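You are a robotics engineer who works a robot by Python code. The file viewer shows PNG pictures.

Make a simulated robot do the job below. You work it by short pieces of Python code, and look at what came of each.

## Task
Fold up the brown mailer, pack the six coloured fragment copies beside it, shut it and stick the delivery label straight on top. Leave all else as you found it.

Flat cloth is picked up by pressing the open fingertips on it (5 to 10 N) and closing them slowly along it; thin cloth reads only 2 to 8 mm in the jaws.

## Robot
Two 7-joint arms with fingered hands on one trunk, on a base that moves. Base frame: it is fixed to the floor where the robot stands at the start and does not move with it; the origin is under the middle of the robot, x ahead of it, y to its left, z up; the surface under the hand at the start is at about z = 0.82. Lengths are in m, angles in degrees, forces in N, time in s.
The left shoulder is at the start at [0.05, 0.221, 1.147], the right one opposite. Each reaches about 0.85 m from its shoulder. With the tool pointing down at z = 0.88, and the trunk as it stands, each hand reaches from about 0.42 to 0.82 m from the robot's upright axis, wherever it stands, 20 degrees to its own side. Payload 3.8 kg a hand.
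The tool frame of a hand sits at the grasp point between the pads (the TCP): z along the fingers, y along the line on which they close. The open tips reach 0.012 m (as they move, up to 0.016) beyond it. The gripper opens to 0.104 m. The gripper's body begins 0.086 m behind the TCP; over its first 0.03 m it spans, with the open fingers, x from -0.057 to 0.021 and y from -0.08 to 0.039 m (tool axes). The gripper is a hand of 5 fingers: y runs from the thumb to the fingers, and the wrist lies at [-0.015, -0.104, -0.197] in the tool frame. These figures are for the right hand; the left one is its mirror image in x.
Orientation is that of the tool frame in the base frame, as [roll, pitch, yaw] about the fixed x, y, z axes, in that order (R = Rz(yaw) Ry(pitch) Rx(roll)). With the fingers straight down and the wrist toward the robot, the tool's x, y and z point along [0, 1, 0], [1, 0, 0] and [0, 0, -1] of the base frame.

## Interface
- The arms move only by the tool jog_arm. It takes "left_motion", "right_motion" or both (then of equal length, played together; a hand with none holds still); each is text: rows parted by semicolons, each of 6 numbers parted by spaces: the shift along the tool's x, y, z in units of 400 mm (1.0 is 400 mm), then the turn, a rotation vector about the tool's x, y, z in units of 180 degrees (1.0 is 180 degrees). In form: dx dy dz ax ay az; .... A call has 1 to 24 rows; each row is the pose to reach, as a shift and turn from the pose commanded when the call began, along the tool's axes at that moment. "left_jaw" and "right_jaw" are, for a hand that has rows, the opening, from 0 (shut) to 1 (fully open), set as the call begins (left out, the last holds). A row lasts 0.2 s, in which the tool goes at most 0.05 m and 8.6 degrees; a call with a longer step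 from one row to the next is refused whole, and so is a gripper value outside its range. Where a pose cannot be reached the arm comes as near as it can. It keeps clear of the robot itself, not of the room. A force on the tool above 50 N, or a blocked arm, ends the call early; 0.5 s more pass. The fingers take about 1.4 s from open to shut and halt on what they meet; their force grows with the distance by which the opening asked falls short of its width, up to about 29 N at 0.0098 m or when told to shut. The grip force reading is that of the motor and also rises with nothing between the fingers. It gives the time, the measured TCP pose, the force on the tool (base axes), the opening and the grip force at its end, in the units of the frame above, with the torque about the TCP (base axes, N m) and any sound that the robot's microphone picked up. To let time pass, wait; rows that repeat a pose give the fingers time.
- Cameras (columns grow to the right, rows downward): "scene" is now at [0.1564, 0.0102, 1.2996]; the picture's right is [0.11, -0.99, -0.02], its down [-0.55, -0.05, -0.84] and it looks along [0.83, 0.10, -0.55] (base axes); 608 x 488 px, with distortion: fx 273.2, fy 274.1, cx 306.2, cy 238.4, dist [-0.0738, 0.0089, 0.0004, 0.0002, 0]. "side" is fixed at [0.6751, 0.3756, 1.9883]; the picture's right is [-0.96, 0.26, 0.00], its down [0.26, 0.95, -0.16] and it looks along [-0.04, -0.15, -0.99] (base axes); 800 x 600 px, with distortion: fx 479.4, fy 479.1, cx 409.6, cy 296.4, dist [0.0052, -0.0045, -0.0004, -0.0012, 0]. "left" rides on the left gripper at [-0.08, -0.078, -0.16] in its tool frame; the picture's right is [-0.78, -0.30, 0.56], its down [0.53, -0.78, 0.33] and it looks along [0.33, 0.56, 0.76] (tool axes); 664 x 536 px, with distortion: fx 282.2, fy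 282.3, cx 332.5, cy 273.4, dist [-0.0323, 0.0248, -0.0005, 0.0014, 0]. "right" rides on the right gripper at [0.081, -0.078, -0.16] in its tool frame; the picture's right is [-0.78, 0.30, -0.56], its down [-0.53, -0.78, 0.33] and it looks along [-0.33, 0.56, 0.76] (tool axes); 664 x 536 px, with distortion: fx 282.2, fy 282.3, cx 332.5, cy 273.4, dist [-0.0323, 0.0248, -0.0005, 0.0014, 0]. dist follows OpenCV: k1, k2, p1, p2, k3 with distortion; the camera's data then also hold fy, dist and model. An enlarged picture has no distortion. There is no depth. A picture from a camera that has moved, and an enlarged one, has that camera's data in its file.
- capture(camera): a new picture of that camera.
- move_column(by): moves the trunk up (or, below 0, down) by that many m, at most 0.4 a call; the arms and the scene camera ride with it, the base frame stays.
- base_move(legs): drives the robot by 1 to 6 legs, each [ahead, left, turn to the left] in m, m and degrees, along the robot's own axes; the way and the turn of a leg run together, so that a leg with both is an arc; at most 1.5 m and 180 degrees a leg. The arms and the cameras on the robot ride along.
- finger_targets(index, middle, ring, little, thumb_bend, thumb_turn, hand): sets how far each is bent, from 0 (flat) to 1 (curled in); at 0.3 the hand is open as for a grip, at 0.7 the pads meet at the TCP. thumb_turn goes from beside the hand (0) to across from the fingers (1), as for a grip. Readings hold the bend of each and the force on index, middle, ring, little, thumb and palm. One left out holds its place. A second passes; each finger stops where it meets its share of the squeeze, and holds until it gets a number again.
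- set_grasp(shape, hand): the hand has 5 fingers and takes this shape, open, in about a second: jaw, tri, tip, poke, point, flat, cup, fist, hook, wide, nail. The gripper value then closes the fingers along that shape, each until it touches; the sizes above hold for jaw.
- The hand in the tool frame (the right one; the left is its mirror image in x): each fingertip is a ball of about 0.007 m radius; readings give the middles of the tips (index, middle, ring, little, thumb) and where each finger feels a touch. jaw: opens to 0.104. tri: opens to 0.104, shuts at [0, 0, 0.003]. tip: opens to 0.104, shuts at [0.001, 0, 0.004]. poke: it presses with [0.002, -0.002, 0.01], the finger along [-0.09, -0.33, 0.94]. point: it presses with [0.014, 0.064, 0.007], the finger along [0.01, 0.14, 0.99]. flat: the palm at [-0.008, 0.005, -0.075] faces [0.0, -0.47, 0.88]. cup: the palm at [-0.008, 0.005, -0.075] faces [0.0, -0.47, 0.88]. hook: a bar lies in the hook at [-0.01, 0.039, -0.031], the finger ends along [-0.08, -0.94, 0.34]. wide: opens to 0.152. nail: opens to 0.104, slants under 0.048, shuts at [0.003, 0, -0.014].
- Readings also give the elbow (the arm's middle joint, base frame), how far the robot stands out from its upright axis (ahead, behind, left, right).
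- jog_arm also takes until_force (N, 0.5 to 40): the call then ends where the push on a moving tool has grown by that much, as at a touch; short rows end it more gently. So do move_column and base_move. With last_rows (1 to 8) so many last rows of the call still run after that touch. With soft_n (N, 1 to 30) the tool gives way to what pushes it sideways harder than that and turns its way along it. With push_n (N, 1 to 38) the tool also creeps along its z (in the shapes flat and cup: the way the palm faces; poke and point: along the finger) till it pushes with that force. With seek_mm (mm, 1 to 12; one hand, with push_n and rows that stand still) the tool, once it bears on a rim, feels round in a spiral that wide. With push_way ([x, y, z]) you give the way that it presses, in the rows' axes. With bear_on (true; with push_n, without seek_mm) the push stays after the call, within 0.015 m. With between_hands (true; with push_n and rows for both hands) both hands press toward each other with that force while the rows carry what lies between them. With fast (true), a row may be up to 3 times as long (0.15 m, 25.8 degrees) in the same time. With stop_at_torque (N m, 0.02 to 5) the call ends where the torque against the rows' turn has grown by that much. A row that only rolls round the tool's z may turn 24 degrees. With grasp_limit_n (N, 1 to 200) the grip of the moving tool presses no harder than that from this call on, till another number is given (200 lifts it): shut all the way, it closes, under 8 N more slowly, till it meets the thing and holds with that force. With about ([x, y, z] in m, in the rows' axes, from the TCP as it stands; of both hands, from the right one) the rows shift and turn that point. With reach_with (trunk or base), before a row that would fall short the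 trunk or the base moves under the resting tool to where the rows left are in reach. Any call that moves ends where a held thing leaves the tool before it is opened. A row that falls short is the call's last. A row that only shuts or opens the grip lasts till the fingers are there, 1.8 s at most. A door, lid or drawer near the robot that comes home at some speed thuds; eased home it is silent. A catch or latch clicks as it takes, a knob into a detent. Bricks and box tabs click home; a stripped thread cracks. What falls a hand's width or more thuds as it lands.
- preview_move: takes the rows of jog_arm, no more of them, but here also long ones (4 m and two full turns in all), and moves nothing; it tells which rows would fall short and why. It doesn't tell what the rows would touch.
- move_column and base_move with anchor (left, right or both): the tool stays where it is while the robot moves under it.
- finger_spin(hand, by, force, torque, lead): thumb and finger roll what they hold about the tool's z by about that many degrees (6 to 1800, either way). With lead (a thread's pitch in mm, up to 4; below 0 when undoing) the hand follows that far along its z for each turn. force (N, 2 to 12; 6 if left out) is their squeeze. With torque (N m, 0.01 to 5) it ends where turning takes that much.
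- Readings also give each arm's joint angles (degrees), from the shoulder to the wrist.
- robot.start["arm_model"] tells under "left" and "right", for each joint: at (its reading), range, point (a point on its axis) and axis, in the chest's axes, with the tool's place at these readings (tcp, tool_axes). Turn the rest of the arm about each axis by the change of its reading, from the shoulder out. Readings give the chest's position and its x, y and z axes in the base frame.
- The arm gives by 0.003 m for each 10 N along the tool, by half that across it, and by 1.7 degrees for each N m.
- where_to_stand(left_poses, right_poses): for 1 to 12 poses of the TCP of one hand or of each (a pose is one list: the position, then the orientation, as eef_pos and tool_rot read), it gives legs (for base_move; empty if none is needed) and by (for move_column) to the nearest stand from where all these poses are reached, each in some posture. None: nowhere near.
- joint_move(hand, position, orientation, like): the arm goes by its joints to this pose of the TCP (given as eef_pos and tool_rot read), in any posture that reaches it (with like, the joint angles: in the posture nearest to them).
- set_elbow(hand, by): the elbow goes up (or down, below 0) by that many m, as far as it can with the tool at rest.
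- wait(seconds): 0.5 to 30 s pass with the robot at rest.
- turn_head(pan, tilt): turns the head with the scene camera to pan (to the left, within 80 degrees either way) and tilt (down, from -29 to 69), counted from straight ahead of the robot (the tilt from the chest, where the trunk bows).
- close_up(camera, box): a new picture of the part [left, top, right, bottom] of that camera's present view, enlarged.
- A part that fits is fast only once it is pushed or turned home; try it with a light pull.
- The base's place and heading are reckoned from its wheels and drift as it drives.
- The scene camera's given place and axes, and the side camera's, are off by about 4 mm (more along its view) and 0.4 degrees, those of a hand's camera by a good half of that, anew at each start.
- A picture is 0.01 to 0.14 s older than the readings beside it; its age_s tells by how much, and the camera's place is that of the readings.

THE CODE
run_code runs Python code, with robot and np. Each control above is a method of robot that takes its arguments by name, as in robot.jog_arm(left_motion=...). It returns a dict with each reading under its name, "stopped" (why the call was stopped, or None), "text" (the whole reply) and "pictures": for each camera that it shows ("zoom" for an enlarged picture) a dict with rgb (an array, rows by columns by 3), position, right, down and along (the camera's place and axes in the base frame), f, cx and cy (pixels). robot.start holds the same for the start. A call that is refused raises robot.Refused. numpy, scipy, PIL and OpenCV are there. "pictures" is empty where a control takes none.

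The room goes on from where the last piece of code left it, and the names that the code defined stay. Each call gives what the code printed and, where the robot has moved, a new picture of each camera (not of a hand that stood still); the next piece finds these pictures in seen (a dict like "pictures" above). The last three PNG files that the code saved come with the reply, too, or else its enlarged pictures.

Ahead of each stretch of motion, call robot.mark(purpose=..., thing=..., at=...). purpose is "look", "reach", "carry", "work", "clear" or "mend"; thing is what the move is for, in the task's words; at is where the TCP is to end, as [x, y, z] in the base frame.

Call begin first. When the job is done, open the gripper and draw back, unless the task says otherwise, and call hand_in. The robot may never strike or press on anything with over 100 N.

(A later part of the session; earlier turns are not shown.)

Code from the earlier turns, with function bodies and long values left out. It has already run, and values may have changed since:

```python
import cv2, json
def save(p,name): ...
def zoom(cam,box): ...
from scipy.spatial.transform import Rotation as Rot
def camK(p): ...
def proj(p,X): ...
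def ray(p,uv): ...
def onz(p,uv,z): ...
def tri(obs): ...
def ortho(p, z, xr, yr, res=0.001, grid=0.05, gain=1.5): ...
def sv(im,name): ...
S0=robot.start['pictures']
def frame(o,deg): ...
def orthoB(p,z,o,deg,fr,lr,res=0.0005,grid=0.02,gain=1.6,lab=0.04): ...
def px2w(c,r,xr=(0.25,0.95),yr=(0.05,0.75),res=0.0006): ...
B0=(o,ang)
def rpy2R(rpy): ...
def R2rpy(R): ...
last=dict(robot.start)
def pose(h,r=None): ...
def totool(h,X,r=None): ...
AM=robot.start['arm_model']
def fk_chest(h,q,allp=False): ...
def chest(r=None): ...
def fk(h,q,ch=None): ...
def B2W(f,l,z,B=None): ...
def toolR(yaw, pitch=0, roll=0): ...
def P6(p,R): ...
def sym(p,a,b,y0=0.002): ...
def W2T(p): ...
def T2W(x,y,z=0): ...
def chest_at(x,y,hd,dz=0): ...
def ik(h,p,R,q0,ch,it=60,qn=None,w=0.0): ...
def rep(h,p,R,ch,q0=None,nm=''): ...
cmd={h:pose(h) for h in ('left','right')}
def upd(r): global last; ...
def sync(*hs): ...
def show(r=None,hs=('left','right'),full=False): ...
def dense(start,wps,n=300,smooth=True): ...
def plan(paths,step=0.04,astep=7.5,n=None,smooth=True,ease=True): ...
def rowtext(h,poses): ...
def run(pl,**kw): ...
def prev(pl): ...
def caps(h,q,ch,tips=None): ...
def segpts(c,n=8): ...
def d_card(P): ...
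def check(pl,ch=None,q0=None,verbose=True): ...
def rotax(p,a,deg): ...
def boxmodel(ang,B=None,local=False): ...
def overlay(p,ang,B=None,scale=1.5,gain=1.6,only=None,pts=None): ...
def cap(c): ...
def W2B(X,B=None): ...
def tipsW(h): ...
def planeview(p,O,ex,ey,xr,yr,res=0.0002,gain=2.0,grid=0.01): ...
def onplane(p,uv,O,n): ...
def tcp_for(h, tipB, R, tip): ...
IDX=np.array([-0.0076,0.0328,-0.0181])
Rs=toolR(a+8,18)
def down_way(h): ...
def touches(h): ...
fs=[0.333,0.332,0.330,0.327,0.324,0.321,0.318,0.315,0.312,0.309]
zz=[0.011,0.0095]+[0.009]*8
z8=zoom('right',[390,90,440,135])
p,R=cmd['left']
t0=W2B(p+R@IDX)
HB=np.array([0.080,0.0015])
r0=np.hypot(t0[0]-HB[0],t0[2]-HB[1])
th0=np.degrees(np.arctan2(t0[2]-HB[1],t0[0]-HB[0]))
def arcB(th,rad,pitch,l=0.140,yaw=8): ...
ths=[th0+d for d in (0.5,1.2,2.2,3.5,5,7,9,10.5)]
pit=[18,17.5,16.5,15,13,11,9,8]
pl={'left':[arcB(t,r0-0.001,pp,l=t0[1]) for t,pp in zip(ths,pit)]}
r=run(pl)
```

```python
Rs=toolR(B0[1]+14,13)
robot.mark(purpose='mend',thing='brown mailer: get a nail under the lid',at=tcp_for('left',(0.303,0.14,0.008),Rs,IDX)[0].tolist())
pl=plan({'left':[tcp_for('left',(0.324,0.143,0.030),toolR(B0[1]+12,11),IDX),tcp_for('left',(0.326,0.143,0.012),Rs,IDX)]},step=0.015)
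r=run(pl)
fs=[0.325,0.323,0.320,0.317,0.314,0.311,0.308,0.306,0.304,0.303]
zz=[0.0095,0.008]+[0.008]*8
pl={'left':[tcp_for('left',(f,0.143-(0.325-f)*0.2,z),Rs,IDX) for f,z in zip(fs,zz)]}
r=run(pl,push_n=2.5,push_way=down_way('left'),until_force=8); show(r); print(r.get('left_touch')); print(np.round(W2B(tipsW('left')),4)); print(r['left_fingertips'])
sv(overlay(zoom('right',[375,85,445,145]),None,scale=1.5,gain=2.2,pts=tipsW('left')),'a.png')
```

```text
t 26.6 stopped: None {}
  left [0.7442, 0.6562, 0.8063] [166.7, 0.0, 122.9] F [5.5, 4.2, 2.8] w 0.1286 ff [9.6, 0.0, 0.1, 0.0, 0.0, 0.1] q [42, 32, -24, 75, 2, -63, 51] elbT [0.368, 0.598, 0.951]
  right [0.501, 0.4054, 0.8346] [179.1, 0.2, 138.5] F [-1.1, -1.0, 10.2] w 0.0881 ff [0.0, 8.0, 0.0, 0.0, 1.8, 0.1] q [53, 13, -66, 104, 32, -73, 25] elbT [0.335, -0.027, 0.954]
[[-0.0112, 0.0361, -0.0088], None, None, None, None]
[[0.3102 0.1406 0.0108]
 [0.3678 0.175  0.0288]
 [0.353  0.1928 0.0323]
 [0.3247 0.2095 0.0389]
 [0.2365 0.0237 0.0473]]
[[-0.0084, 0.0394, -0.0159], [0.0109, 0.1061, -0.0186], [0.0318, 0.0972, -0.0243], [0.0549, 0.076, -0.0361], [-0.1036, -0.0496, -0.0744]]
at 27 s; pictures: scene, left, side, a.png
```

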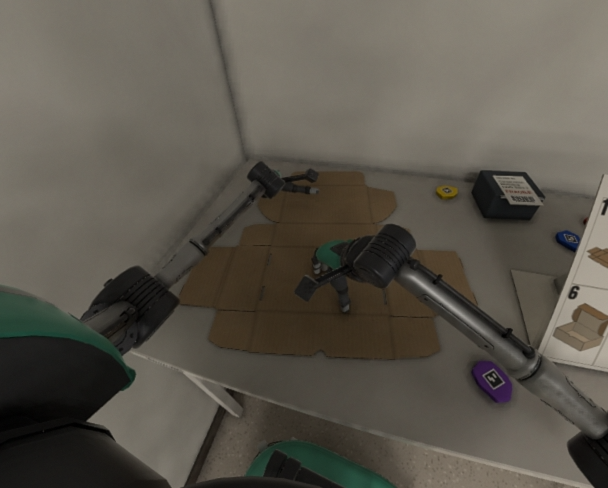

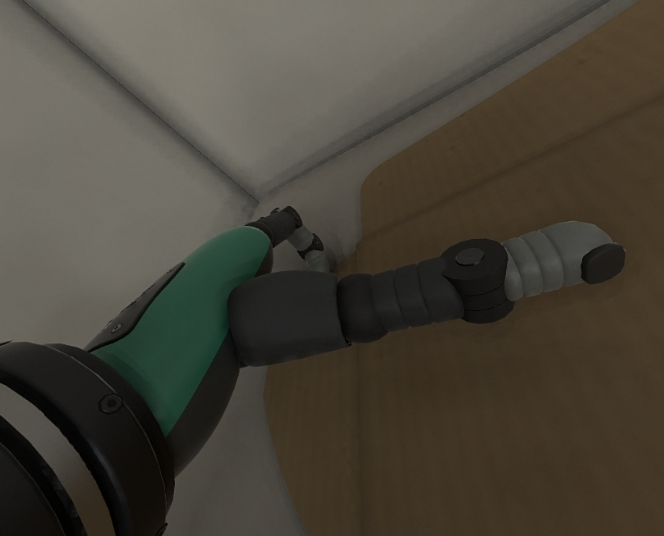

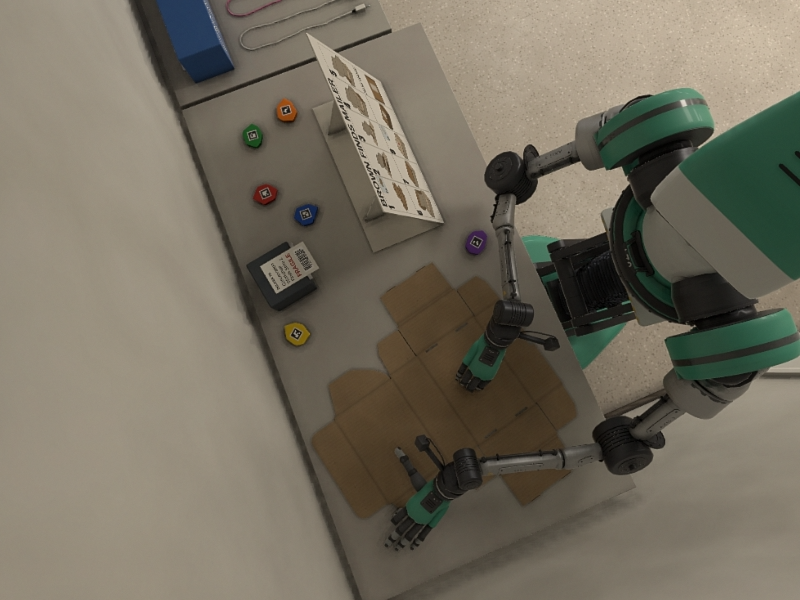

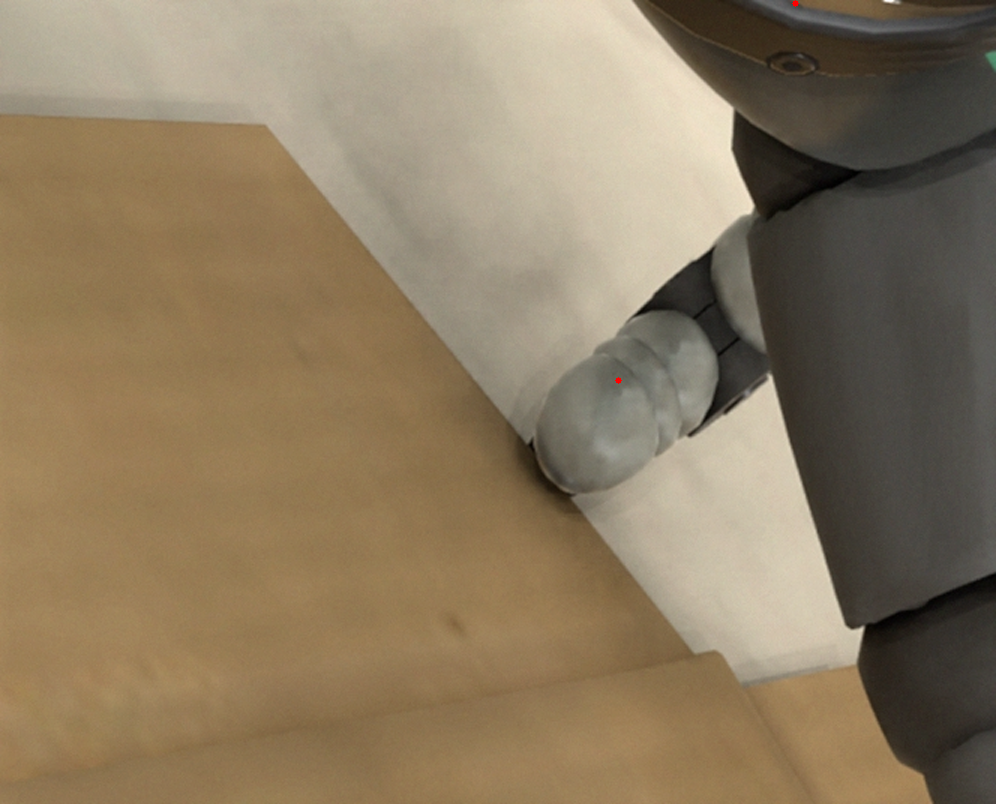

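```python
sync('left'); p,R=cmd['left']; t0=W2B(p+R@IDX); print(t0)
pl={'left':[(B2W(t0[0]+df,t0[1]+dl,t0[2]+dz)-R@IDX,R) for df,dl,dz in [(0,0,0.001),(0.0003,0.0003,0.003),(0.0005,0.0006,0.006),(0.0005,0.001,0.009),(0.0003,0.001,0.012),(0,0.001,0.015)]]}
robot.mark(purpose='work',thing='brown mailer: raise the back wall with the lid',at=pl['left'][-1][0].tolist())
r=run(pl); show(r); print(r.get('left_touch')); print(np.round(W2B(tipsW('left')),4)); print(r['left_fingertips'])
sv(overlay(zoom('right',[350,60,460,160]),None,scale=1.5,gain=2.2,pts=tipsW('left')),'a.png')
```

```text
[0.30325899 0.13963355 0.01146017]
t 28.2 stopped: None {}
  left [0.7417, 0.6543, 0.8173] [167.0, -0.1, 122.7] F [-0.1, 0.6, 0.0] w 0.1247 ff [0.1, 0.0, 0.0, 0.1, 0.0, 0.0] q [42, 32, -24, 76, 3, -65, 50] elbT [0.368, 0.599, 0.952]
  right [0.5014, 0.405, 0.8342] [179.1, 0.2, 138.7] F [-0.7, -0.9, 9.2] w 0.0882 ff [0.1, 7.1, 0.0, 0.0, 2.2, 0.0] q [53, 13, -66, 104, 32, -73, 25] elbT [0.334, -0.029, 0.948]
None
[[0.3012 0.1378 0.0209]
 [0.3652 0.1741 0.0413]
 [0.3504 0.1915 0.0429]
 [0.3223 0.2083 0.0497]
 [0.2334 0.0229 0.0585]]
[[-0.0085, 0.0331, -0.0166], [0.0113, 0.1067, -0.0205], [0.0318, 0.0972, -0.0243], [0.0549, 0.076, -0.0361], [-0.1036, -0.0496, -0.0744]]
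at 28 s; pictures: scene, left, side, a.png
```

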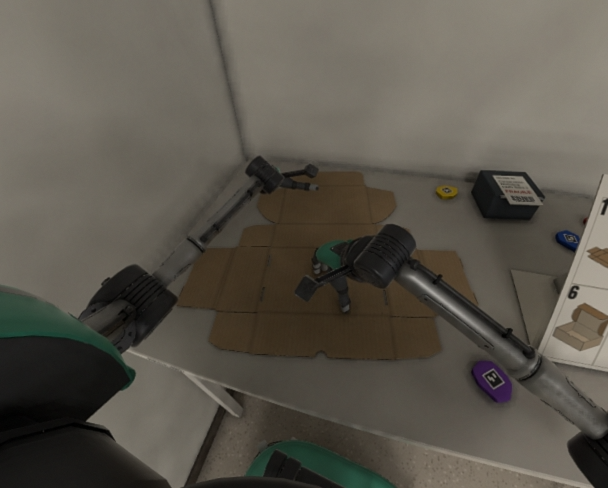

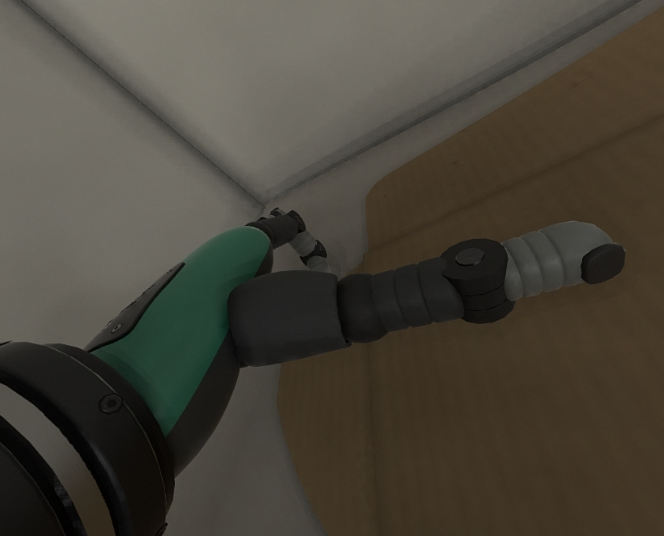

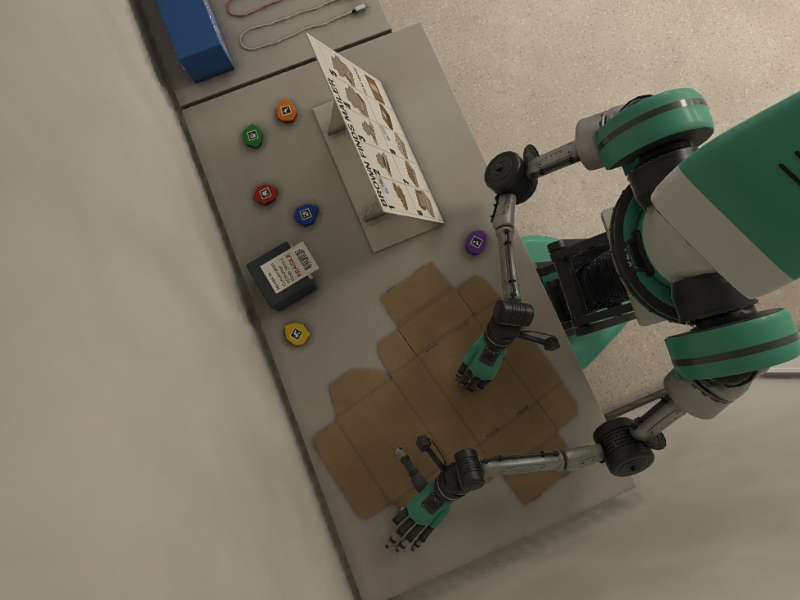

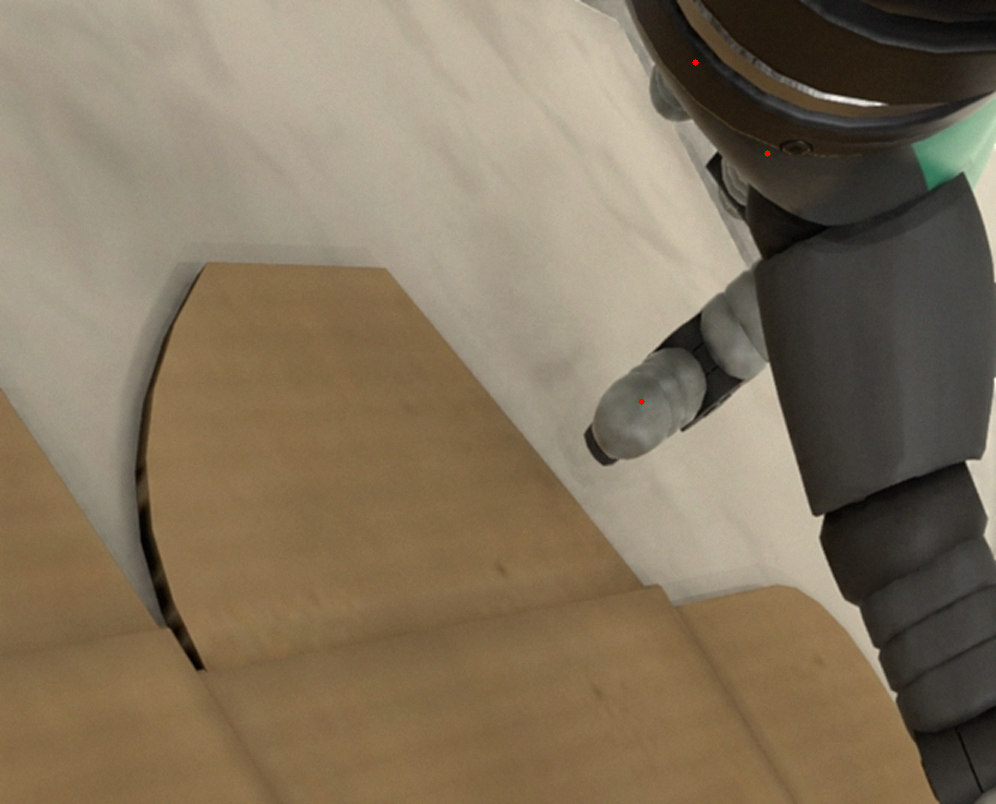

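```python
from scipy.optimize import minimize, least_squares
def classes(p):
    im=cv2.GaussianBlur(np.asarray(p['rgb']).astype('float32'),(0,0),0.6); R,G,Bc=im[...,0],im[...,1],im[...,2]
    s=(R-Bc)/(R+1e-3); v=im.max(2)
    brown=np.clip((s-0.24)/0.12,0,1)*(R>G)*(G>Bc)*(v>28)*((R-G)/(R+1e-3)<0.36)*(s<0.7)
    bg=np.clip((0.36-s)/0.12,0,1)*(s>0.03)*(v>58)*(R>=G-1)
    return brown.astype('float32'),bg.astype('float32')
def silhouette(p,ang,B,ss=2):
    H,W=p['rgb'].shape[:2]; m=np.zeros((H*ss,W*ss),'uint8')
    for k,v in boxmodel(ang,B).items():
        if k.startswith('slot'): continue
        vv=np.vstack([v,v[:1]]); d=np.vstack([vv[i]+np.linspace(0,1,3)[:,None]*(vv[i+1]-vv[i]) for i in range(len(v))])
        uv=(proj(p,d)+0.5)*ss-0.5
        if np.abs(uv).max()>8000: continue
        cv2.fillPoly(m,[np.round(uv*16).astype('int32')],255,cv2.LINE_8,4)
    m=cv2.morphologyEx(m,cv2.MORPH_CLOSE,np.ones((3,3),'uint8'))
    return cv2.resize(m,(W,H),interpolation=cv2.INTER_AREA).astype('float32')/255
def fitbox(pics,ang,B,free=(),posefree=True,maxfev=600):
    cl=[classes(p) for p in pics]; roi=[cv2.dilate((silhouette(p,ang,B,1)>0).astype('uint8'),np.ones((61,61),'uint8')) for p in pics]
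    def un(x):
        A=dict(ang); i=3 if posefree else 0
        for k,d in zip(free,x[i:]): A[k]=ang.get(k,0)+d*2
        return A,((np.array(B[0])+x[:2]*0.002,B[1]+x[2]*0.5) if posefree else B)
    def cost(x):
        A,Bq=un(x); c=0
        for p,(br,bg),ro in zip(pics,cl,roi):
            m=silhouette(p,A,Bq); c+=((br*(1-m)+bg*m)*ro).sum()
        return c
    n=(3 if posefree else 0)+len(free)
    r=minimize(cost,np.zeros(n),method='Nelder-Mead',options=dict(initial_simplex=np.vstack([np.zeros(n),np.eye(n)*2.5]),maxfev=maxfev,xatol=0.1,fatol=1))
    A,Bq=un(r.x); return {k:round(float(v),1) for k,v in A.items()},(np.round(Bq[0],4),round(float(Bq[1]),2))
pr=cap('right')
for nm,p in (('side0',S0['side']),('side',seen['side']),('scene',seen['scene']),('right',pr),('left',seen['left'])):
    print(nm,fitbox([p],{},B0))
br,bg=classes(seen['scene']); sv((np.stack([br,bg,0*br],2)*255).astype('uint8'),'a.png')
```

```text
side0 ({}, (array([0.5301, 0.4351]), 18.68))
side ({}, (array([0.5259, 0.4312]), 19.61))
scene ({}, (array([0.5235, 0.439 ]), 19.82))
right ({}, (array([0.5244, 0.4288]), 19.32))
left ({}, (array([0.5221, 0.3808]), 25.86))
at 28 s; pictures: a.png
```

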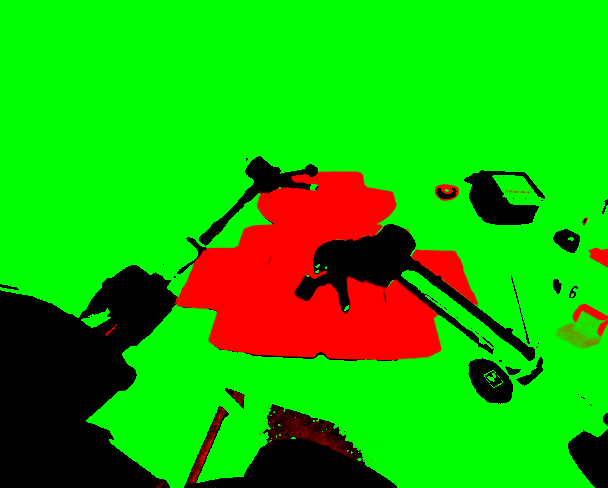

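```python
Bc=(np.array([0.5245,0.4305]),19.5)
def BT(cx,cy,deg): return (T2W(cx,cy)[:2],deg)
B97=BT(0.468,0.315,97.2); B26=BT(0.47,0.38,26)
FT=np.array([0.011,0.106,-0.019])
def tp(B,tipB,R,tip): return (B2W(*tipB,B=B)-R@np.array(tip),R)
def lidpose(th,l=0.125,rad=0.175,yaw=7.2,pitch=32,roll=0):
    return tp(B97,(0.0845+rad*np.cos(np.radians(th)),l,rad*np.sin(np.radians(th))-0.01),toolR(yaw,pitch,roll),FT)
def keyposes(psi):
    L=[lidpose(0,0.15),lidpose(50),lidpose(105),
       tp(B26,(-0.14,0.10,-0.012),toolR(26,20),FT),tp(B26,(-0.06,0.10,0.06),toolR(26,10),FT),
       tp(B26,(-0.06,0.275,-0.012),toolR(26,20),FT),tp(B26,(-0.05,0.23,0.11),toolR(20,20),FT)]
    Rr=[(B2W(-0.03,-0.02,0.013,B=B),toolR(B[1]+psi)) for B in (Bc,BT(0.52,0.35,58),B97,B26)]
    return L,Rr
def margin(h,q):
    rg=np.array(AM[h]['range']); return np.minimum(q-rg[:,0],rg[:,1]-q).min()
def evalstand(tx,ty,hd,dz,psi,verbose=False):
    w=T2W(tx,ty); ch=chest_at(w[0],w[1],hd,dz); L,Rr=keyposes(psi); out=[]
    for h,PP,q in (('left',L,[10,25,-20,110,0,-50,50]),('right',Rr,[50,12,-60,90,30,-73,25])):
        for p,R in PP:
            q2,ep,er,pts=ik(h,p,R,q,ch); out.append((ep,margin(h,q2),W2T(pts[3])[1],q2[3]))
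            if verbose: print(h,round(ep,3),np.round(q2).astype(int).tolist(),np.round(W2T(pts[3]),2),np.round(W2T(pts[5]),2))
    o=np.array(out); return round(o[:,0].max(),3),round(o[:,1].min()),round(o[:,2].max(),2),round(o[:,3].min()),round(o[:,3].max())
for tx in (-0.22,-0.16,-0.10):
    for hd in (15,27,40):
        for ty in (0.22,0.30):
            print(tx,ty,hd,[evalstand(tx,ty,hd,0,psi) for psi in (-10,30)])
```

```text
-0.22 0.22 15 [(np.float64(0.045), 0, np.float64(0.65), 2, 132), (np.float64(0.092), 7, np.float64(0.65), 9, 132)]
-0.22 0.3 15 [(np.float64(0.021), 2, np.float64(0.68), 4, 131), (np.float64(0.085), 0, np.float64(0.68), 2, 131)]
-0.22 0.22 27 [(np.float64(0.002), 9, np.float64(0.62), 11, 123), (np.float64(0.059), 0, np.float64(0.62), 2, 123)]
-0.22 0.3 27 [(np.float64(0.0), 21, np.float64(0.65), 45, 122), (np.float64(0.042), 0, np.float64(0.65), 2, 122)]
-0.22 0.22 40 [(np.float64(0.0), 20, np.float64(0.6), 56, 113), (np.float64(0.014), 0, np.float64(0.6), 2, 113)]
-0.22 0.3 40 [(np.float64(0.0), 10, np.float64(0.64), 66, 111), (np.float64(0.0), 10, np.float64(0.64), 16, 111)]
-0.16 0.22 15 [(np.float64(0.0), 2, np.float64(0.66), 19, 142), (np.float64(0.05), 0, np.float64(0.66), 2, 142)]
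-0.16 0.3 15 [(np.float64(0.0), 3, np.float64(0.69), 51, 141), (np.float64(0.031), 3, np.float64(0.69), 26, 141)]
-0.16 0.22 27 [(np.float64(0.0), 10, np.float64(0.63), 57, 134), (np.float64(0.002), 9, np.float64(0.63), 11, 134)]
-0.16 0.3 27 [(np.float64(0.0), 11, np.float64(0.66), 71, 133), (np.float64(0.0), 11, np.float64(0.66), 36, 133)]
-0.16 0.22 40 [(np.float64(0.0), 19, np.float64(0.6), 77, 125), (np.float64(0.0), 19, np.float64(0.6), 55, 125)]
-0.16 0.3 40 [(np.float64(0.0), 16, np.float64(0.64), 86, 124), (np.float64(0.0), 16, np.float64(0.64), 61, 124)]
-0.1 0.22 15 [(np.float64(0.033), 0, np.float64(0.65), 58, 144), (np.float64(0.033), 0, np.float64(0.65), 28, 144)]
-0.1 0.3 15 [(np.float64(0.037), 0, np.float64(0.71), 74, 144), (np.float64(0.037), 0, np.float64(0.71), 45, 144)]
-0.1 0.22 27 [(np.float64(0.002), 0, np.float64(0.64), 76, 144), (np.float64(0.002), 0, np.float64(0.64), 59, 144)]
-0.1 0.3 27 [(np.float64(0.0), 0, np.float64(0.67), 89, 144), (np.float64(0.0), 0, np.float64(0.67), 67, 144)]
-0.1 0.22 40 [(np.float64(0.0), 7, np.float64(0.6), 92, 137), (np.float64(0.0), 7, np.float64(0.6), 77, 137)]
-0.1 0.3 40 [(np.float64(0.0), 9, np.float64(0.63), 102, 135), (np.float64(0.0), 9, np.float64(0.63), 82, 135)]
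at 28 s; pictures: none, as the robot has not moved
```

```python
ST2=(T2W(-0.17,0.255)[:2],35.0)
def rel_to_now(p,R,st):
    x,y,hd=last['robot x, y, heading']
    Rz=Rot.from_euler('z',hd-st[1],degrees=True).as_matrix()
    return np.array([x,y,0])+Rz@(p-np.array([st[0][0],st[0][1],0])),Rz@R
def legto(st):
    x,y,hd=last['robot x, y, heading']; dth=np.radians(st[1]-hd)
    d=Rot.from_euler('z',-hd,degrees=True).as_matrix()[:2,:2]@(np.array(st[0])-np.array([x,y]))
    if abs(dth)<1e-6: return [float(d[0]),float(d[1]),0.0]
    V=np.array([[np.sin(dth),-(1-np.cos(dth))],[1-np.cos(dth),np.sin(dth)]])/dth
    v=np.linalg.solve(V,d); return [float(v[0]),float(v[1]),float(np.degrees(dth))]
def check_drive(st,q):
    x,y,hd=last['robot x, y, heading']; leg=legto(st); best={}
    for s in np.linspace(0,1,11):
        dth=np.radians(leg[2]*s)+1e-9; V=np.array([[np.sin(dth),-(1-np.cos(dth))],[1-np.cos(dth),np.sin(dth)]])/dth
        d=Rot.from_euler('z',hd,degrees=True).as_matrix()[:2,:2]@(V@np.array(leg[:2])*s)
        c,C=chest(); Rz=Rot.from_euler('z',leg[2]*s,degrees=True).as_matrix()
        ch=(np.array([x+d[0],y+d[1],0])+Rz@(c-np.array([x,y,0])),Rz@C)
        for h in q:
            for cc in caps(h,q[h],ch):
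                P=segpts(cc); T=W2T(P)
                for k,v in (('wall',0.78-T[:,1].max()-cc[3]),('card',d_card(P).min()-cc[3]),('table',(T[:,2].min()-0.82-cc[3]) if T[:,0].max()>0.329-cc[3] else 1)):
                    if k not in best or v<best[k][0]: best[k]=(round(float(v),3),round(s,1),h,cc[0])
        kn=np.array([x+d[0],y+d[1],0])+np.array([[0.175,0.125,0],[0.175,-0.125,0]])@Rot.from_euler('z',hd+leg[2]*s,degrees=True).as_matrix().T
        v=0.329-W2T(kn)[:,0].max()
        if 'knee' not in best or v<best['knee'][0]: best['knee']=(round(float(v),3),round(s,1))
    print('leg',np.round(leg,3),best)
sync()
Rl=toolR(7.2,28); pL=T2W(0.25,0.565,0.92)-Rl@FT
tL=rel_to_now(pL,Rl,ST2)
tR=(np.array([0.50,0.15,0.93]),toolR(-5))
pl=plan({'left':[(B2W(0.22,0.13,0.09),toolR(25,15)),tL],'right':[(cmd['right'][0]+np.array([0,-0.01,0.04]),cmd['right'][1]),tR]})
q=check(pl); print(prev(pl)); check_drive(ST2,q)
```

```text
13 rows {'ik_left': (-0.0, 12, 0.0), 'ik_right': (-0.0, 12, 0.0), 'wall': (0.002, 8, 'left', 'elbow'), 'backwall': (0.104, 0, 'left', 'f1'), 'card': (0.041, 12, 'right', 'f3'), 'table': (0.053, 0, 'right', 'elbow'), 'hands': (0.084, 7, 'cam', 'cam')} {'left': [-2, 49, -22, 137, 12, -39, 31], 'right': [45, 40, -42, 136, 28, -107, 61]}
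every row is in reach
left fingertips at the last pose, as now bent (base frame): [[0.522, 0.366, 0.885], [0.588, 0.353, 0.922], [0.589, 0.376, 0.921], [0.578, 0.408, 0.922], [0.389, 0.329, 0.898]]
right fingertips at the last pose, as now bent (base frame): [[0.552, 0.152, 0.922], [0.549, 0.135, 0.923], [0.549, 0.119, 0.926], [0.549, 0.103, 0.942], [0.448, 0.154, 0.924]]
leg [-0.276  0.039 35.3  ] {'wall': (-0.015, np.float64(0.4), 'left', 'elbow'), 'card': (0.041, np.float64(0.0), 'right', 'f3'), 'table': (0.055, np.float64(0.6), 'left', 'f0'), 'knee': (0.035, np.float64(0.0))}
at 28 s; pictures: scene, side
```

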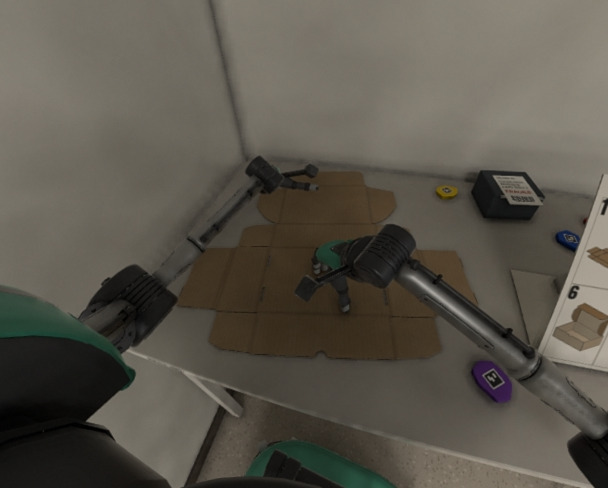

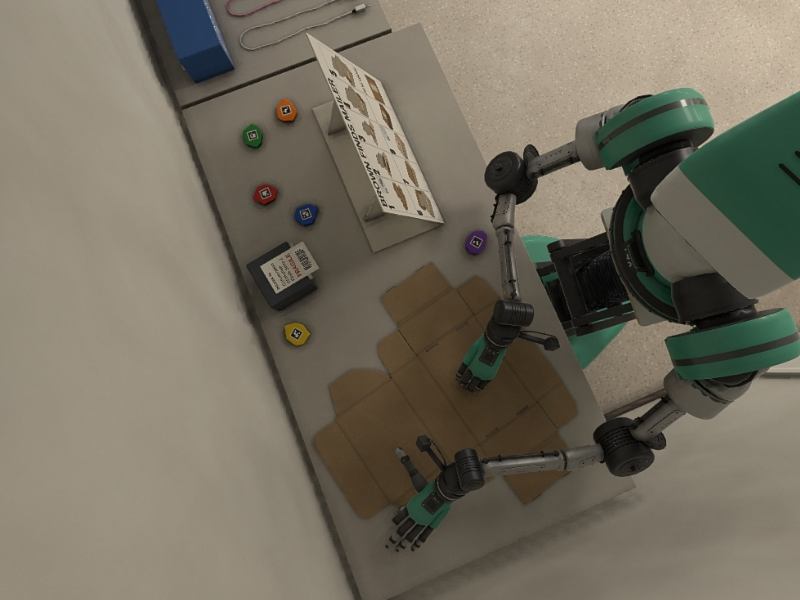

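```python
# room corner: vertical line seen from two cameras
def hray(p,uv):
    c,v=ray(p,[uv]); return c[:2],v[0,:2]/np.linalg.norm(v[0,:2])
obs=[hray(seen['scene'],[232,100]),hray(S0['scene'],[45,120]),hray(pr,[452,28]),hray(seen['left'],[100,118])]
A=np.zeros((2,2));b=np.zeros(2)
for c,v in obs:
    M=np.eye(2)-np.outer(v,v);A+=M;b+=M@c
X=np.linalg.solve(A,b); print('corner T',W2T(np.array([X[0],X[1],0])),[round(float(abs(np.cross(v,X-c))),3) for c,v in obs])
for ty in (0.22,0.25):
  for (fx,fy,yw) in [(0.66,0.33,-15),(0.70,0.33,-10),(0.66,0.30,-5)]:
    ST2=(T2W(-0.17,ty)[:2],35.0)
    tL=(np.array([fx,fy,0.92]),toolR(yw,20))
    tR=(np.array([0.49,0.15,0.93]),toolR(5))
    pl=plan({'left':[(np.array([0.73,0.55,0.90]),toolR(20,15)),tL],'right':[(cmd['right'][0]+np.array([0,-0.01,0.04]),cmd['right'][1]),tR]})
    print(ty,fx,fy,yw); q=check(pl); check_drive(ST2,q)
```

```text
corner T [0.92932112 0.69032117 0.        ] [0.013, 0.008, 0.018, 0.003]
0.22 0.66 0.33 -15
11 rows {'ik_left': (-0.0, 10, 0.0), 'ik_right': (-0.0, 10, 0.0), 'wall': (0.099, 0, 'left', 'elbow'), 'backwall': (0.099, 0, 'left', 'f1'), 'card': (0.05, 10, 'right', 'f3'), 'table': (0.037, 10, 'left', 'elbow'), 'hands': (0.072, 7, 'cam', 'palm1')} {'left': [42, 25, -38, 110, 14, -69, 32], 'right': [43, 45, -40, 138, 34, -99, 54]}
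leg [-2.83e-01  4.00e-03  3.53e+01] {'wall': (0.069, np.float64(0.7), 'left', 'elbow'), 'card': (0.05, np.float64(0.0), 'right', 'f3'), 'table': (0.037, np.float64(0.0), 'left', 'elbow'), 'knee': (0.035, np.float64(0.0))}
0.22 0.7 0.33 -10
10 rows {'ik_left': (-0.0, 9, 0.0), 'ik_right': (-0.0, 9, 0.0), 'wall': (0.098, 1, 'left', 'elbow'), 'backwall': (0.1, 0, 'left', 'f1'), 'card': (0.05, 9, 'right', 'f3'), 'table': (0.046, 9, 'left', 'elbow'), 'hands': (0.078, 7, 'cam', 'palm1')} {'left': [47, 20, -39, 101, 11, -69, 35], 'right': [43, 45, -40, 138, 34, -99, 54]}
leg [-2.83e-01  4.00e-03  3.53e+01] {'wall': (0.084, np.float64(0.7), 'left', 'elbow'), 'card': (0.05, np.float64(0.0), 'right', 'f3'), 'table': (0.046, np.float64(0.0), 'left', 'elbow'), 'knee': (0.035, np.float64(0.0))}
0.22 0.66 0.3 -5
11 rows {'ik_left': (-0.0, 10, 0.0), 'ik_right': (-0.0, 10, 0.0), 'wall': (0.099, 0, 'left', 'elbow'), 'backwall': (0.099, 0, 'left', 'f1'), 'card': (0.05, 10, 'right', 'f3'), 'table': (0.035, 10, 'left', 'elbow'), 'hands': (0.036, 10, 'cam', 'palm1')} {'left': [45, 17, -43, 107, 1, -78, 43], 'right': [43, 45, -40, 138, 34, -99, 54]}
leg [-2.83e-01  4.00e-03  3.53e+01] {'wall': (0.103, np.float64(0.7), 'left', 'elbow'), 'card': (0.05, np.float64(0.0), 'right', 'f3'), 'table': (0.035, np.float64(0.2), 'left', 'elbow'), 'knee': (0.035, np.float64(0.0))}
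0.25 0.66 0.33 -15
11 rows {'ik_left': (-0.0, 10, 0.0), 'ik_right': (-0.0, 10, 0.0), 'wall': (0.099, 0, 'left', 'elbow'), 'backwall': (0.099, 0, 'left', 'f1'), 'card': (0.05, 10, 'right', 'f3'), 'table': (0.037, 10, 'left', 'elbow'), 'hands': (0.072, 7, 'cam', 'palm1')} {'left': [42, 25, -38, 110, 14, -69, 32], 'right': [43, 45, -40, 138, 34, -99, 54]}
leg [-2.77e-01  3.40e-02  3.53e+01] {'wall': (0.047, np.float64(0.8), 'left', 'elbow'), 'card': (0.05, np.float64(0.0), 'right', 'f3'), 'table': (0.037, np.float64(0.0), 'left', 'elbow'), 'knee': (0.035, np.float64(0.0))}
0.25 0.7 0.33 -10
10 rows {'ik_left': (-0.0, 9, 0.0), 'ik_right': (-0.0, 9, 0.0), 'wall': (0.098, 1, 'left', 'elbow'), 'backwall': (0.1, 0, 'left', 'f1'), 'card': (0.05, 9, 'right', 'f3'), 'table': (0.046, 9, 'left', 'elbow'), 'hands': (0.078, 7, 'cam', 'palm1')} {'left': [47, 20, -39, 101, 11, -69, 35], 'right': [43, 45, -40, 138, 34, -99, 54]}
leg [-2.77e-01  3.40e-02  3.53e+01] {'wall': (0.061, np.float64(0.8), 'left', 'elbow'), 'card': (0.05, np.float64(0.0), 'right', 'f3'), 'table': (0.046, np.float64(0.0), 'left', 'elbow'), 'knee': (0.035, np.float64(0.0))}
0.25 0.66 0.3 -5
11 rows {'ik_left': (-0.0, 10, 0.0), 'ik_right': (-0.0, 10, 0.0), 'wall': (0.099, 0, 'left', 'elbow'), 'backwall': (0.099, 0, 'left', 'f1'), 'card': (0.05, 10, 'right', 'f3'), 'table': (0.035, 10, 'left', 'elbow'), 'hands': (0.036, 10, 'cam', 'palm1')} {'left': [45, 17, -43, 107, 1, -78, 43], 'right': [43, 45, -40, 138, 34, -99, 54]}
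leg [-2.77e-01  3.40e-02  3.53e+01] {'wall': (0.079, np.float64(0.8), 'left', 'elbow'), 'card': (0.05, np.float64(0.0), 'right', 'f3'), 'table': (0.035, np.float64(0.2), 'left', 'elbow'), 'knee': (0.035, np.float64(0.0))}
at 28 s; pictures: none, as the robot has not moved
```

```python
ST2=(T2W(-0.17,0.23)[:2],35.0)
tL=(np.array([0.68,0.33,0.925]),toolR(-10,20)); tR=(np.array([0.49,0.15,0.93]),toolR(3))
pl=plan({'left':[(np.array([0.73,0.55,0.90]),toolR(20,15)),tL],'right':[(cmd['right'][0]+np.array([0,-0.01,0.04]),cmd['right'][1]),tR]})
robot.mark(purpose='mend',thing='brown mailer: step back to bring it to the table edge',at=tR[0].tolist())
r=run(pl,right_jaw=1.0); show(r)
r=upd(robot.set_grasp(shape='flat',hand='left'))
check_drive(ST2,{h:last[h+'_joint angles'] for h in ('left','right')})
```

```text
t 30.8 stopped: None {}
  left [0.6827, 0.3328, 0.9243] [160.1, -0.3, 80.3] F [-0.8, 0.1, 0.5] w 0.1246 ff [0.0, 0.0, 0.0, 0.0, 0.0, 0.1] q [45, 22, -39, 105, 10, -72, 36] elbT [0.38, 0.542, 0.94]
  right [0.4912, 0.151, 0.9261] [-179.4, 0.2, 93.1] F [0.2, 0.5, -0.4] w 0.0941 ff [0.0, 0.1, 0.0, 0.0, 0.0, 0.0] q [43, 44, -40, 137, 33, -101, 55] elbT [0.25, -0.167, 0.974]
leg [-2.81e-01  1.40e-02  3.53e+01] {'wall': (0.072, np.float64(0.8), 'left', 'elbow'), 'card': (0.052, np.float64(0.0), 'right', 'f3'), 'table': (0.043, np.float64(0.2), 'left', 'elbow'), 'knee': (0.035, np.float64(0.0))}
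at 32 s; pictures: scene, right, left, side
```

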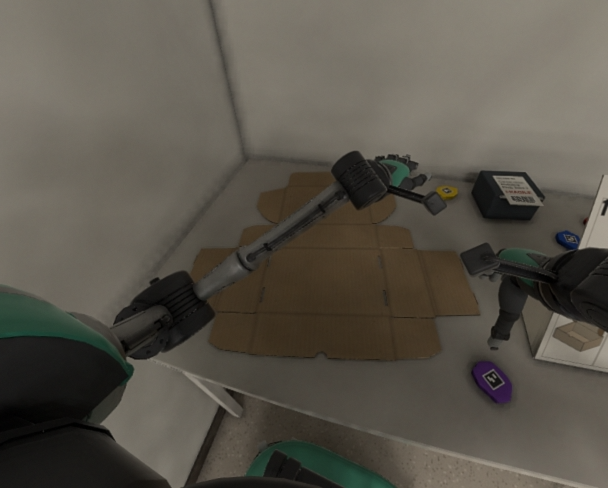

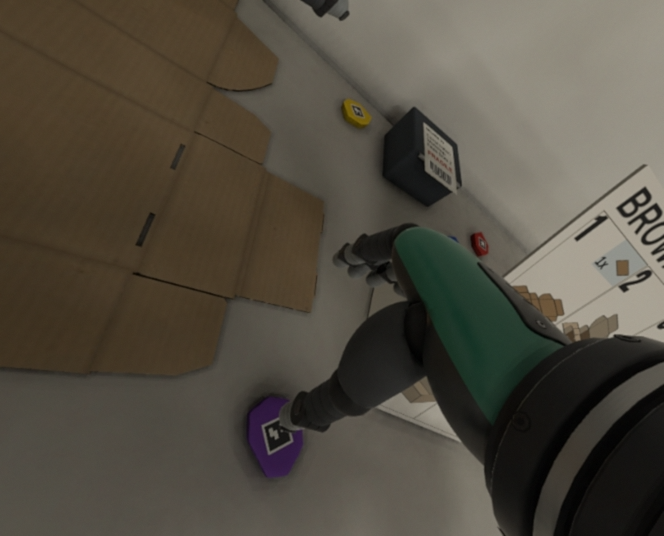

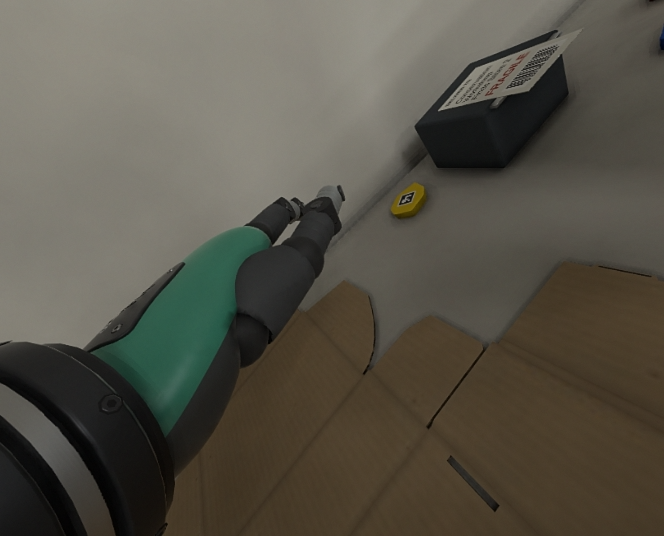

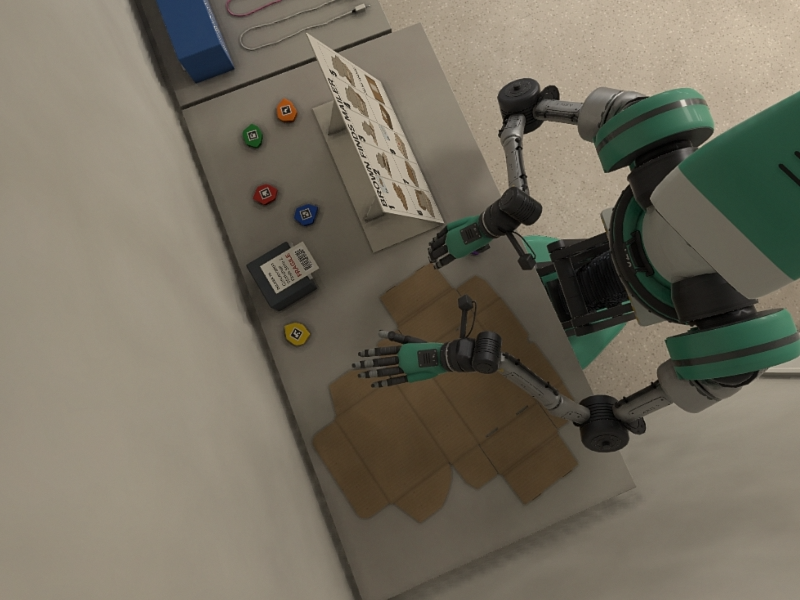

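```python
LAB=dict(l=zoom('left',[400,10,600,180]),r=zoom('right',[330,80,490,220]),s=zoom('side',[235,225,335,320]),sc=zoom('scene',[460,155,560,230]))
leg=legto(ST2)
r=upd(robot.base_move(legs=[leg])); show(r); print(r['robot x, y, heading'],r['left_fingertips']); sync()
r=upd(robot.turn_head(pan=-12,tilt=30))
```

```text
t 36.4 stopped: None {}
  left [0.2684, 0.6034, 0.9254] [160.2, 0.1, 115.2] F [-0.6, 0.8, -0.3] w 0.096 ff [0.0, 0.0, 0.0, 0.0, 0.1, 0.0] q [45, 22, -39, 105, 10, -71, 36] elbT [-0.105, 0.613, 0.936]
  right [0.2156, 0.3449, 0.9272] [-179.4, 0.4, 128.3] F [-0.1, -0.7, -0.2] w 0.0941 ff [0.0, 0.0, 0.0, 0.0, 0.0, 0.0] q [43, 44, -40, 137, 33, -101, 55] elbT [0.191, -0.042, 0.975]
[-0.1983, 0.2041, 34.5] [[-0.0113, 0.0963, -0.0252], [0.0112, 0.1082, -0.0214], [0.0318, 0.0972, -0.0243], [0.0549, 0.076, -0.0361], [-0.0407, 0.0561, -0.0473]]
at 38 s; pictures: scene, right, left, side, 087_zoom.png, 088_zoom.png, 089_zoom.png
```

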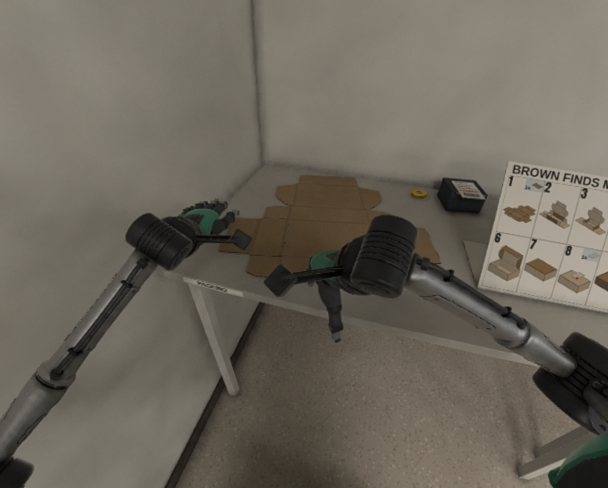

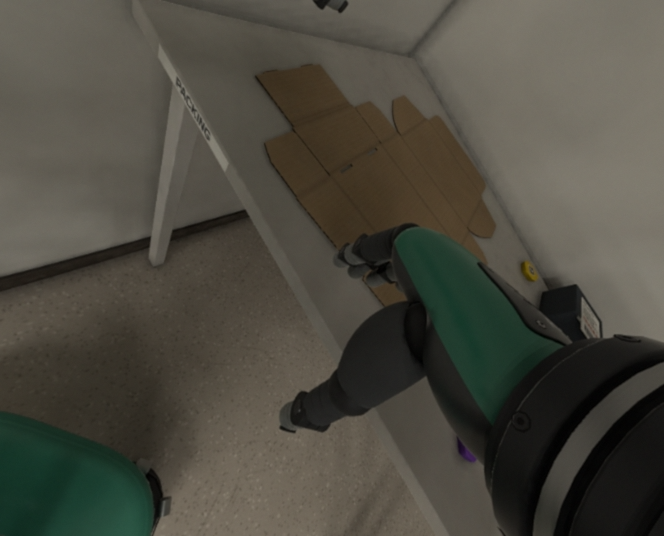

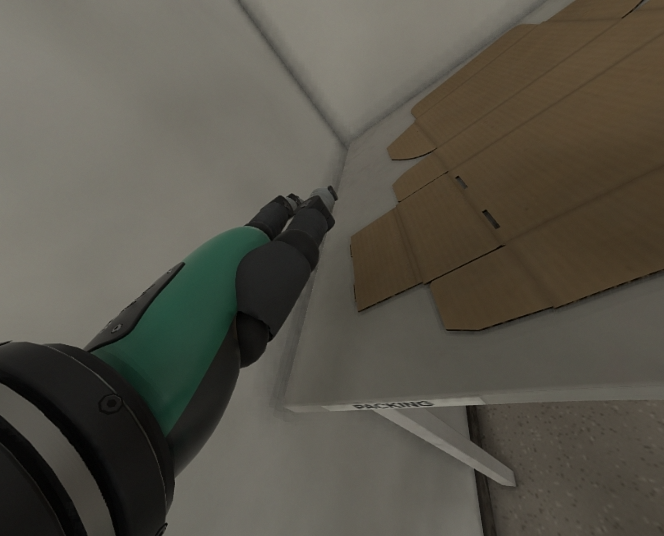

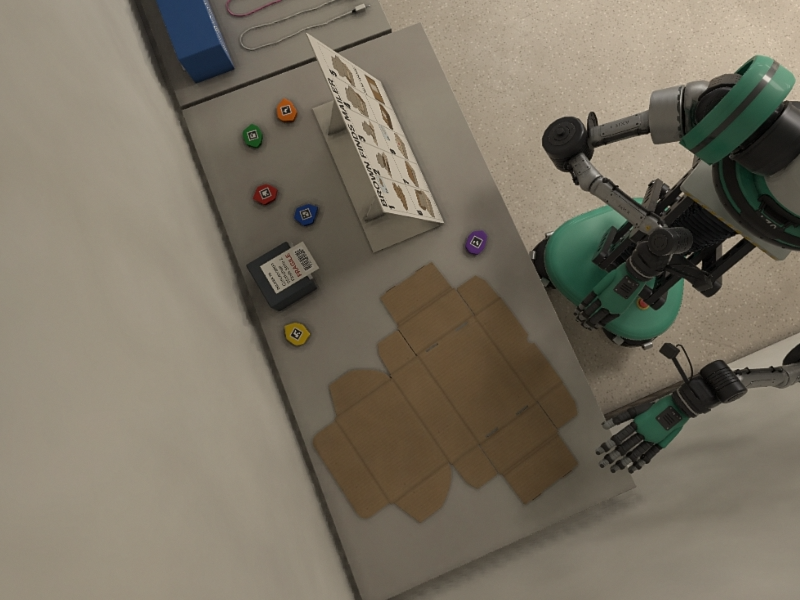

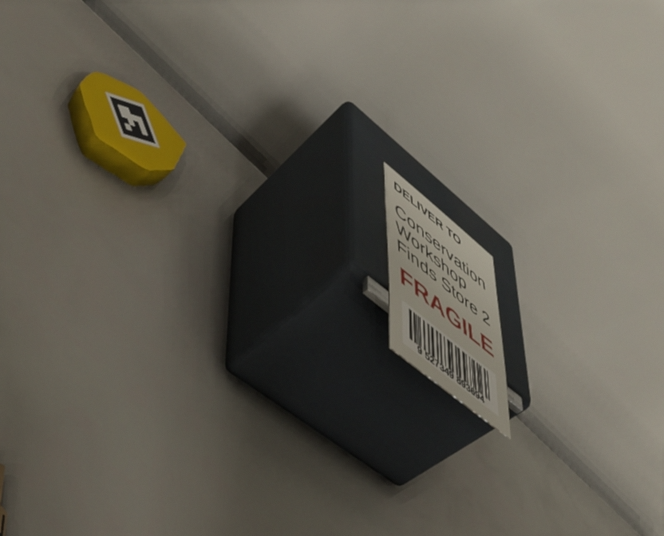

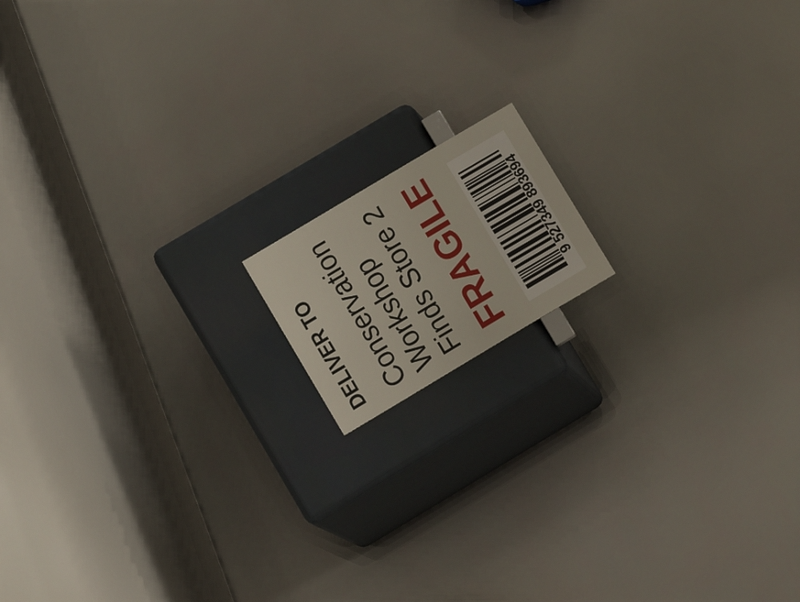

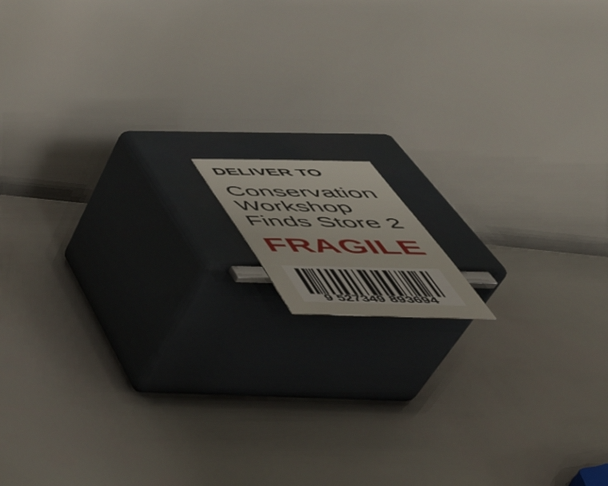

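```python
for nm in ('side','scene','right','left'): print(nm,fitbox([seen[nm]],{},Bc))
print('both',fitbox([seen['left'],seen['right']],{},Bc))
print('edge L',np.round(W2T(onz(seen['left'],[[287,404],[450,398],[660,390]],0.82)),3).tolist())
print('edge R',np.round(W2T(onz(seen['right'],[[135,0],[229,163],[445,525]],0.82)),3).tolist())
print('skirting',np.round(W2T(onz(seen['right'],[[5,290],[245,218]],0.0)),3).tolist(),np.round(W2T(onz(seen['scene'],[[178,487],[222,400]],0.0)),3).tolist())
obs=[hray(seen['scene'],[257,100]),hray(S0['scene'],[45,120]),hray(seen['right'],[440,22]),hray(seen['left'],[290,65])]
for c,v in obs:
    cT=W2T(np.r_[c,0]); vT=W2T(np.r_[v,0]); print(np.round([cT[1]+vT[1]/vT[0]*(x-cT[0]) for x in (1.0,1.02,1.04)],3))
```

```text
side ({}, (array([0.5254, 0.4312]), 19.73))
scene ({}, (array([0.5253, 0.4402]), 19.96))
right ({}, (array([0.5251, 0.4284]), 19.65))
left ({}, (array([0.5251, 0.432 ]), 20.44))
both ({}, (array([0.5244, 0.4322]), 19.8))
edge L [[0.333, 0.722, 0.82], [0.327, 0.531, 0.82], [0.325, 0.418, 0.82]]
edge R [[0.332, 0.717, 0.82], [0.329, 0.51, 0.82], [0.332, 0.028, 0.82]]
skirting [[0.044, 0.747, 0.0], [0.794, 0.741, 0.0]] [[0.02, 0.742, 0.0], [0.347, 0.735, 0.0]]
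[0.757 0.766 0.775]
[0.766 0.784 0.803]
[0.732 0.741 0.75 ]
[0.73  0.738 0.745]
at 38 s; pictures: none, as the robot has not moved
```

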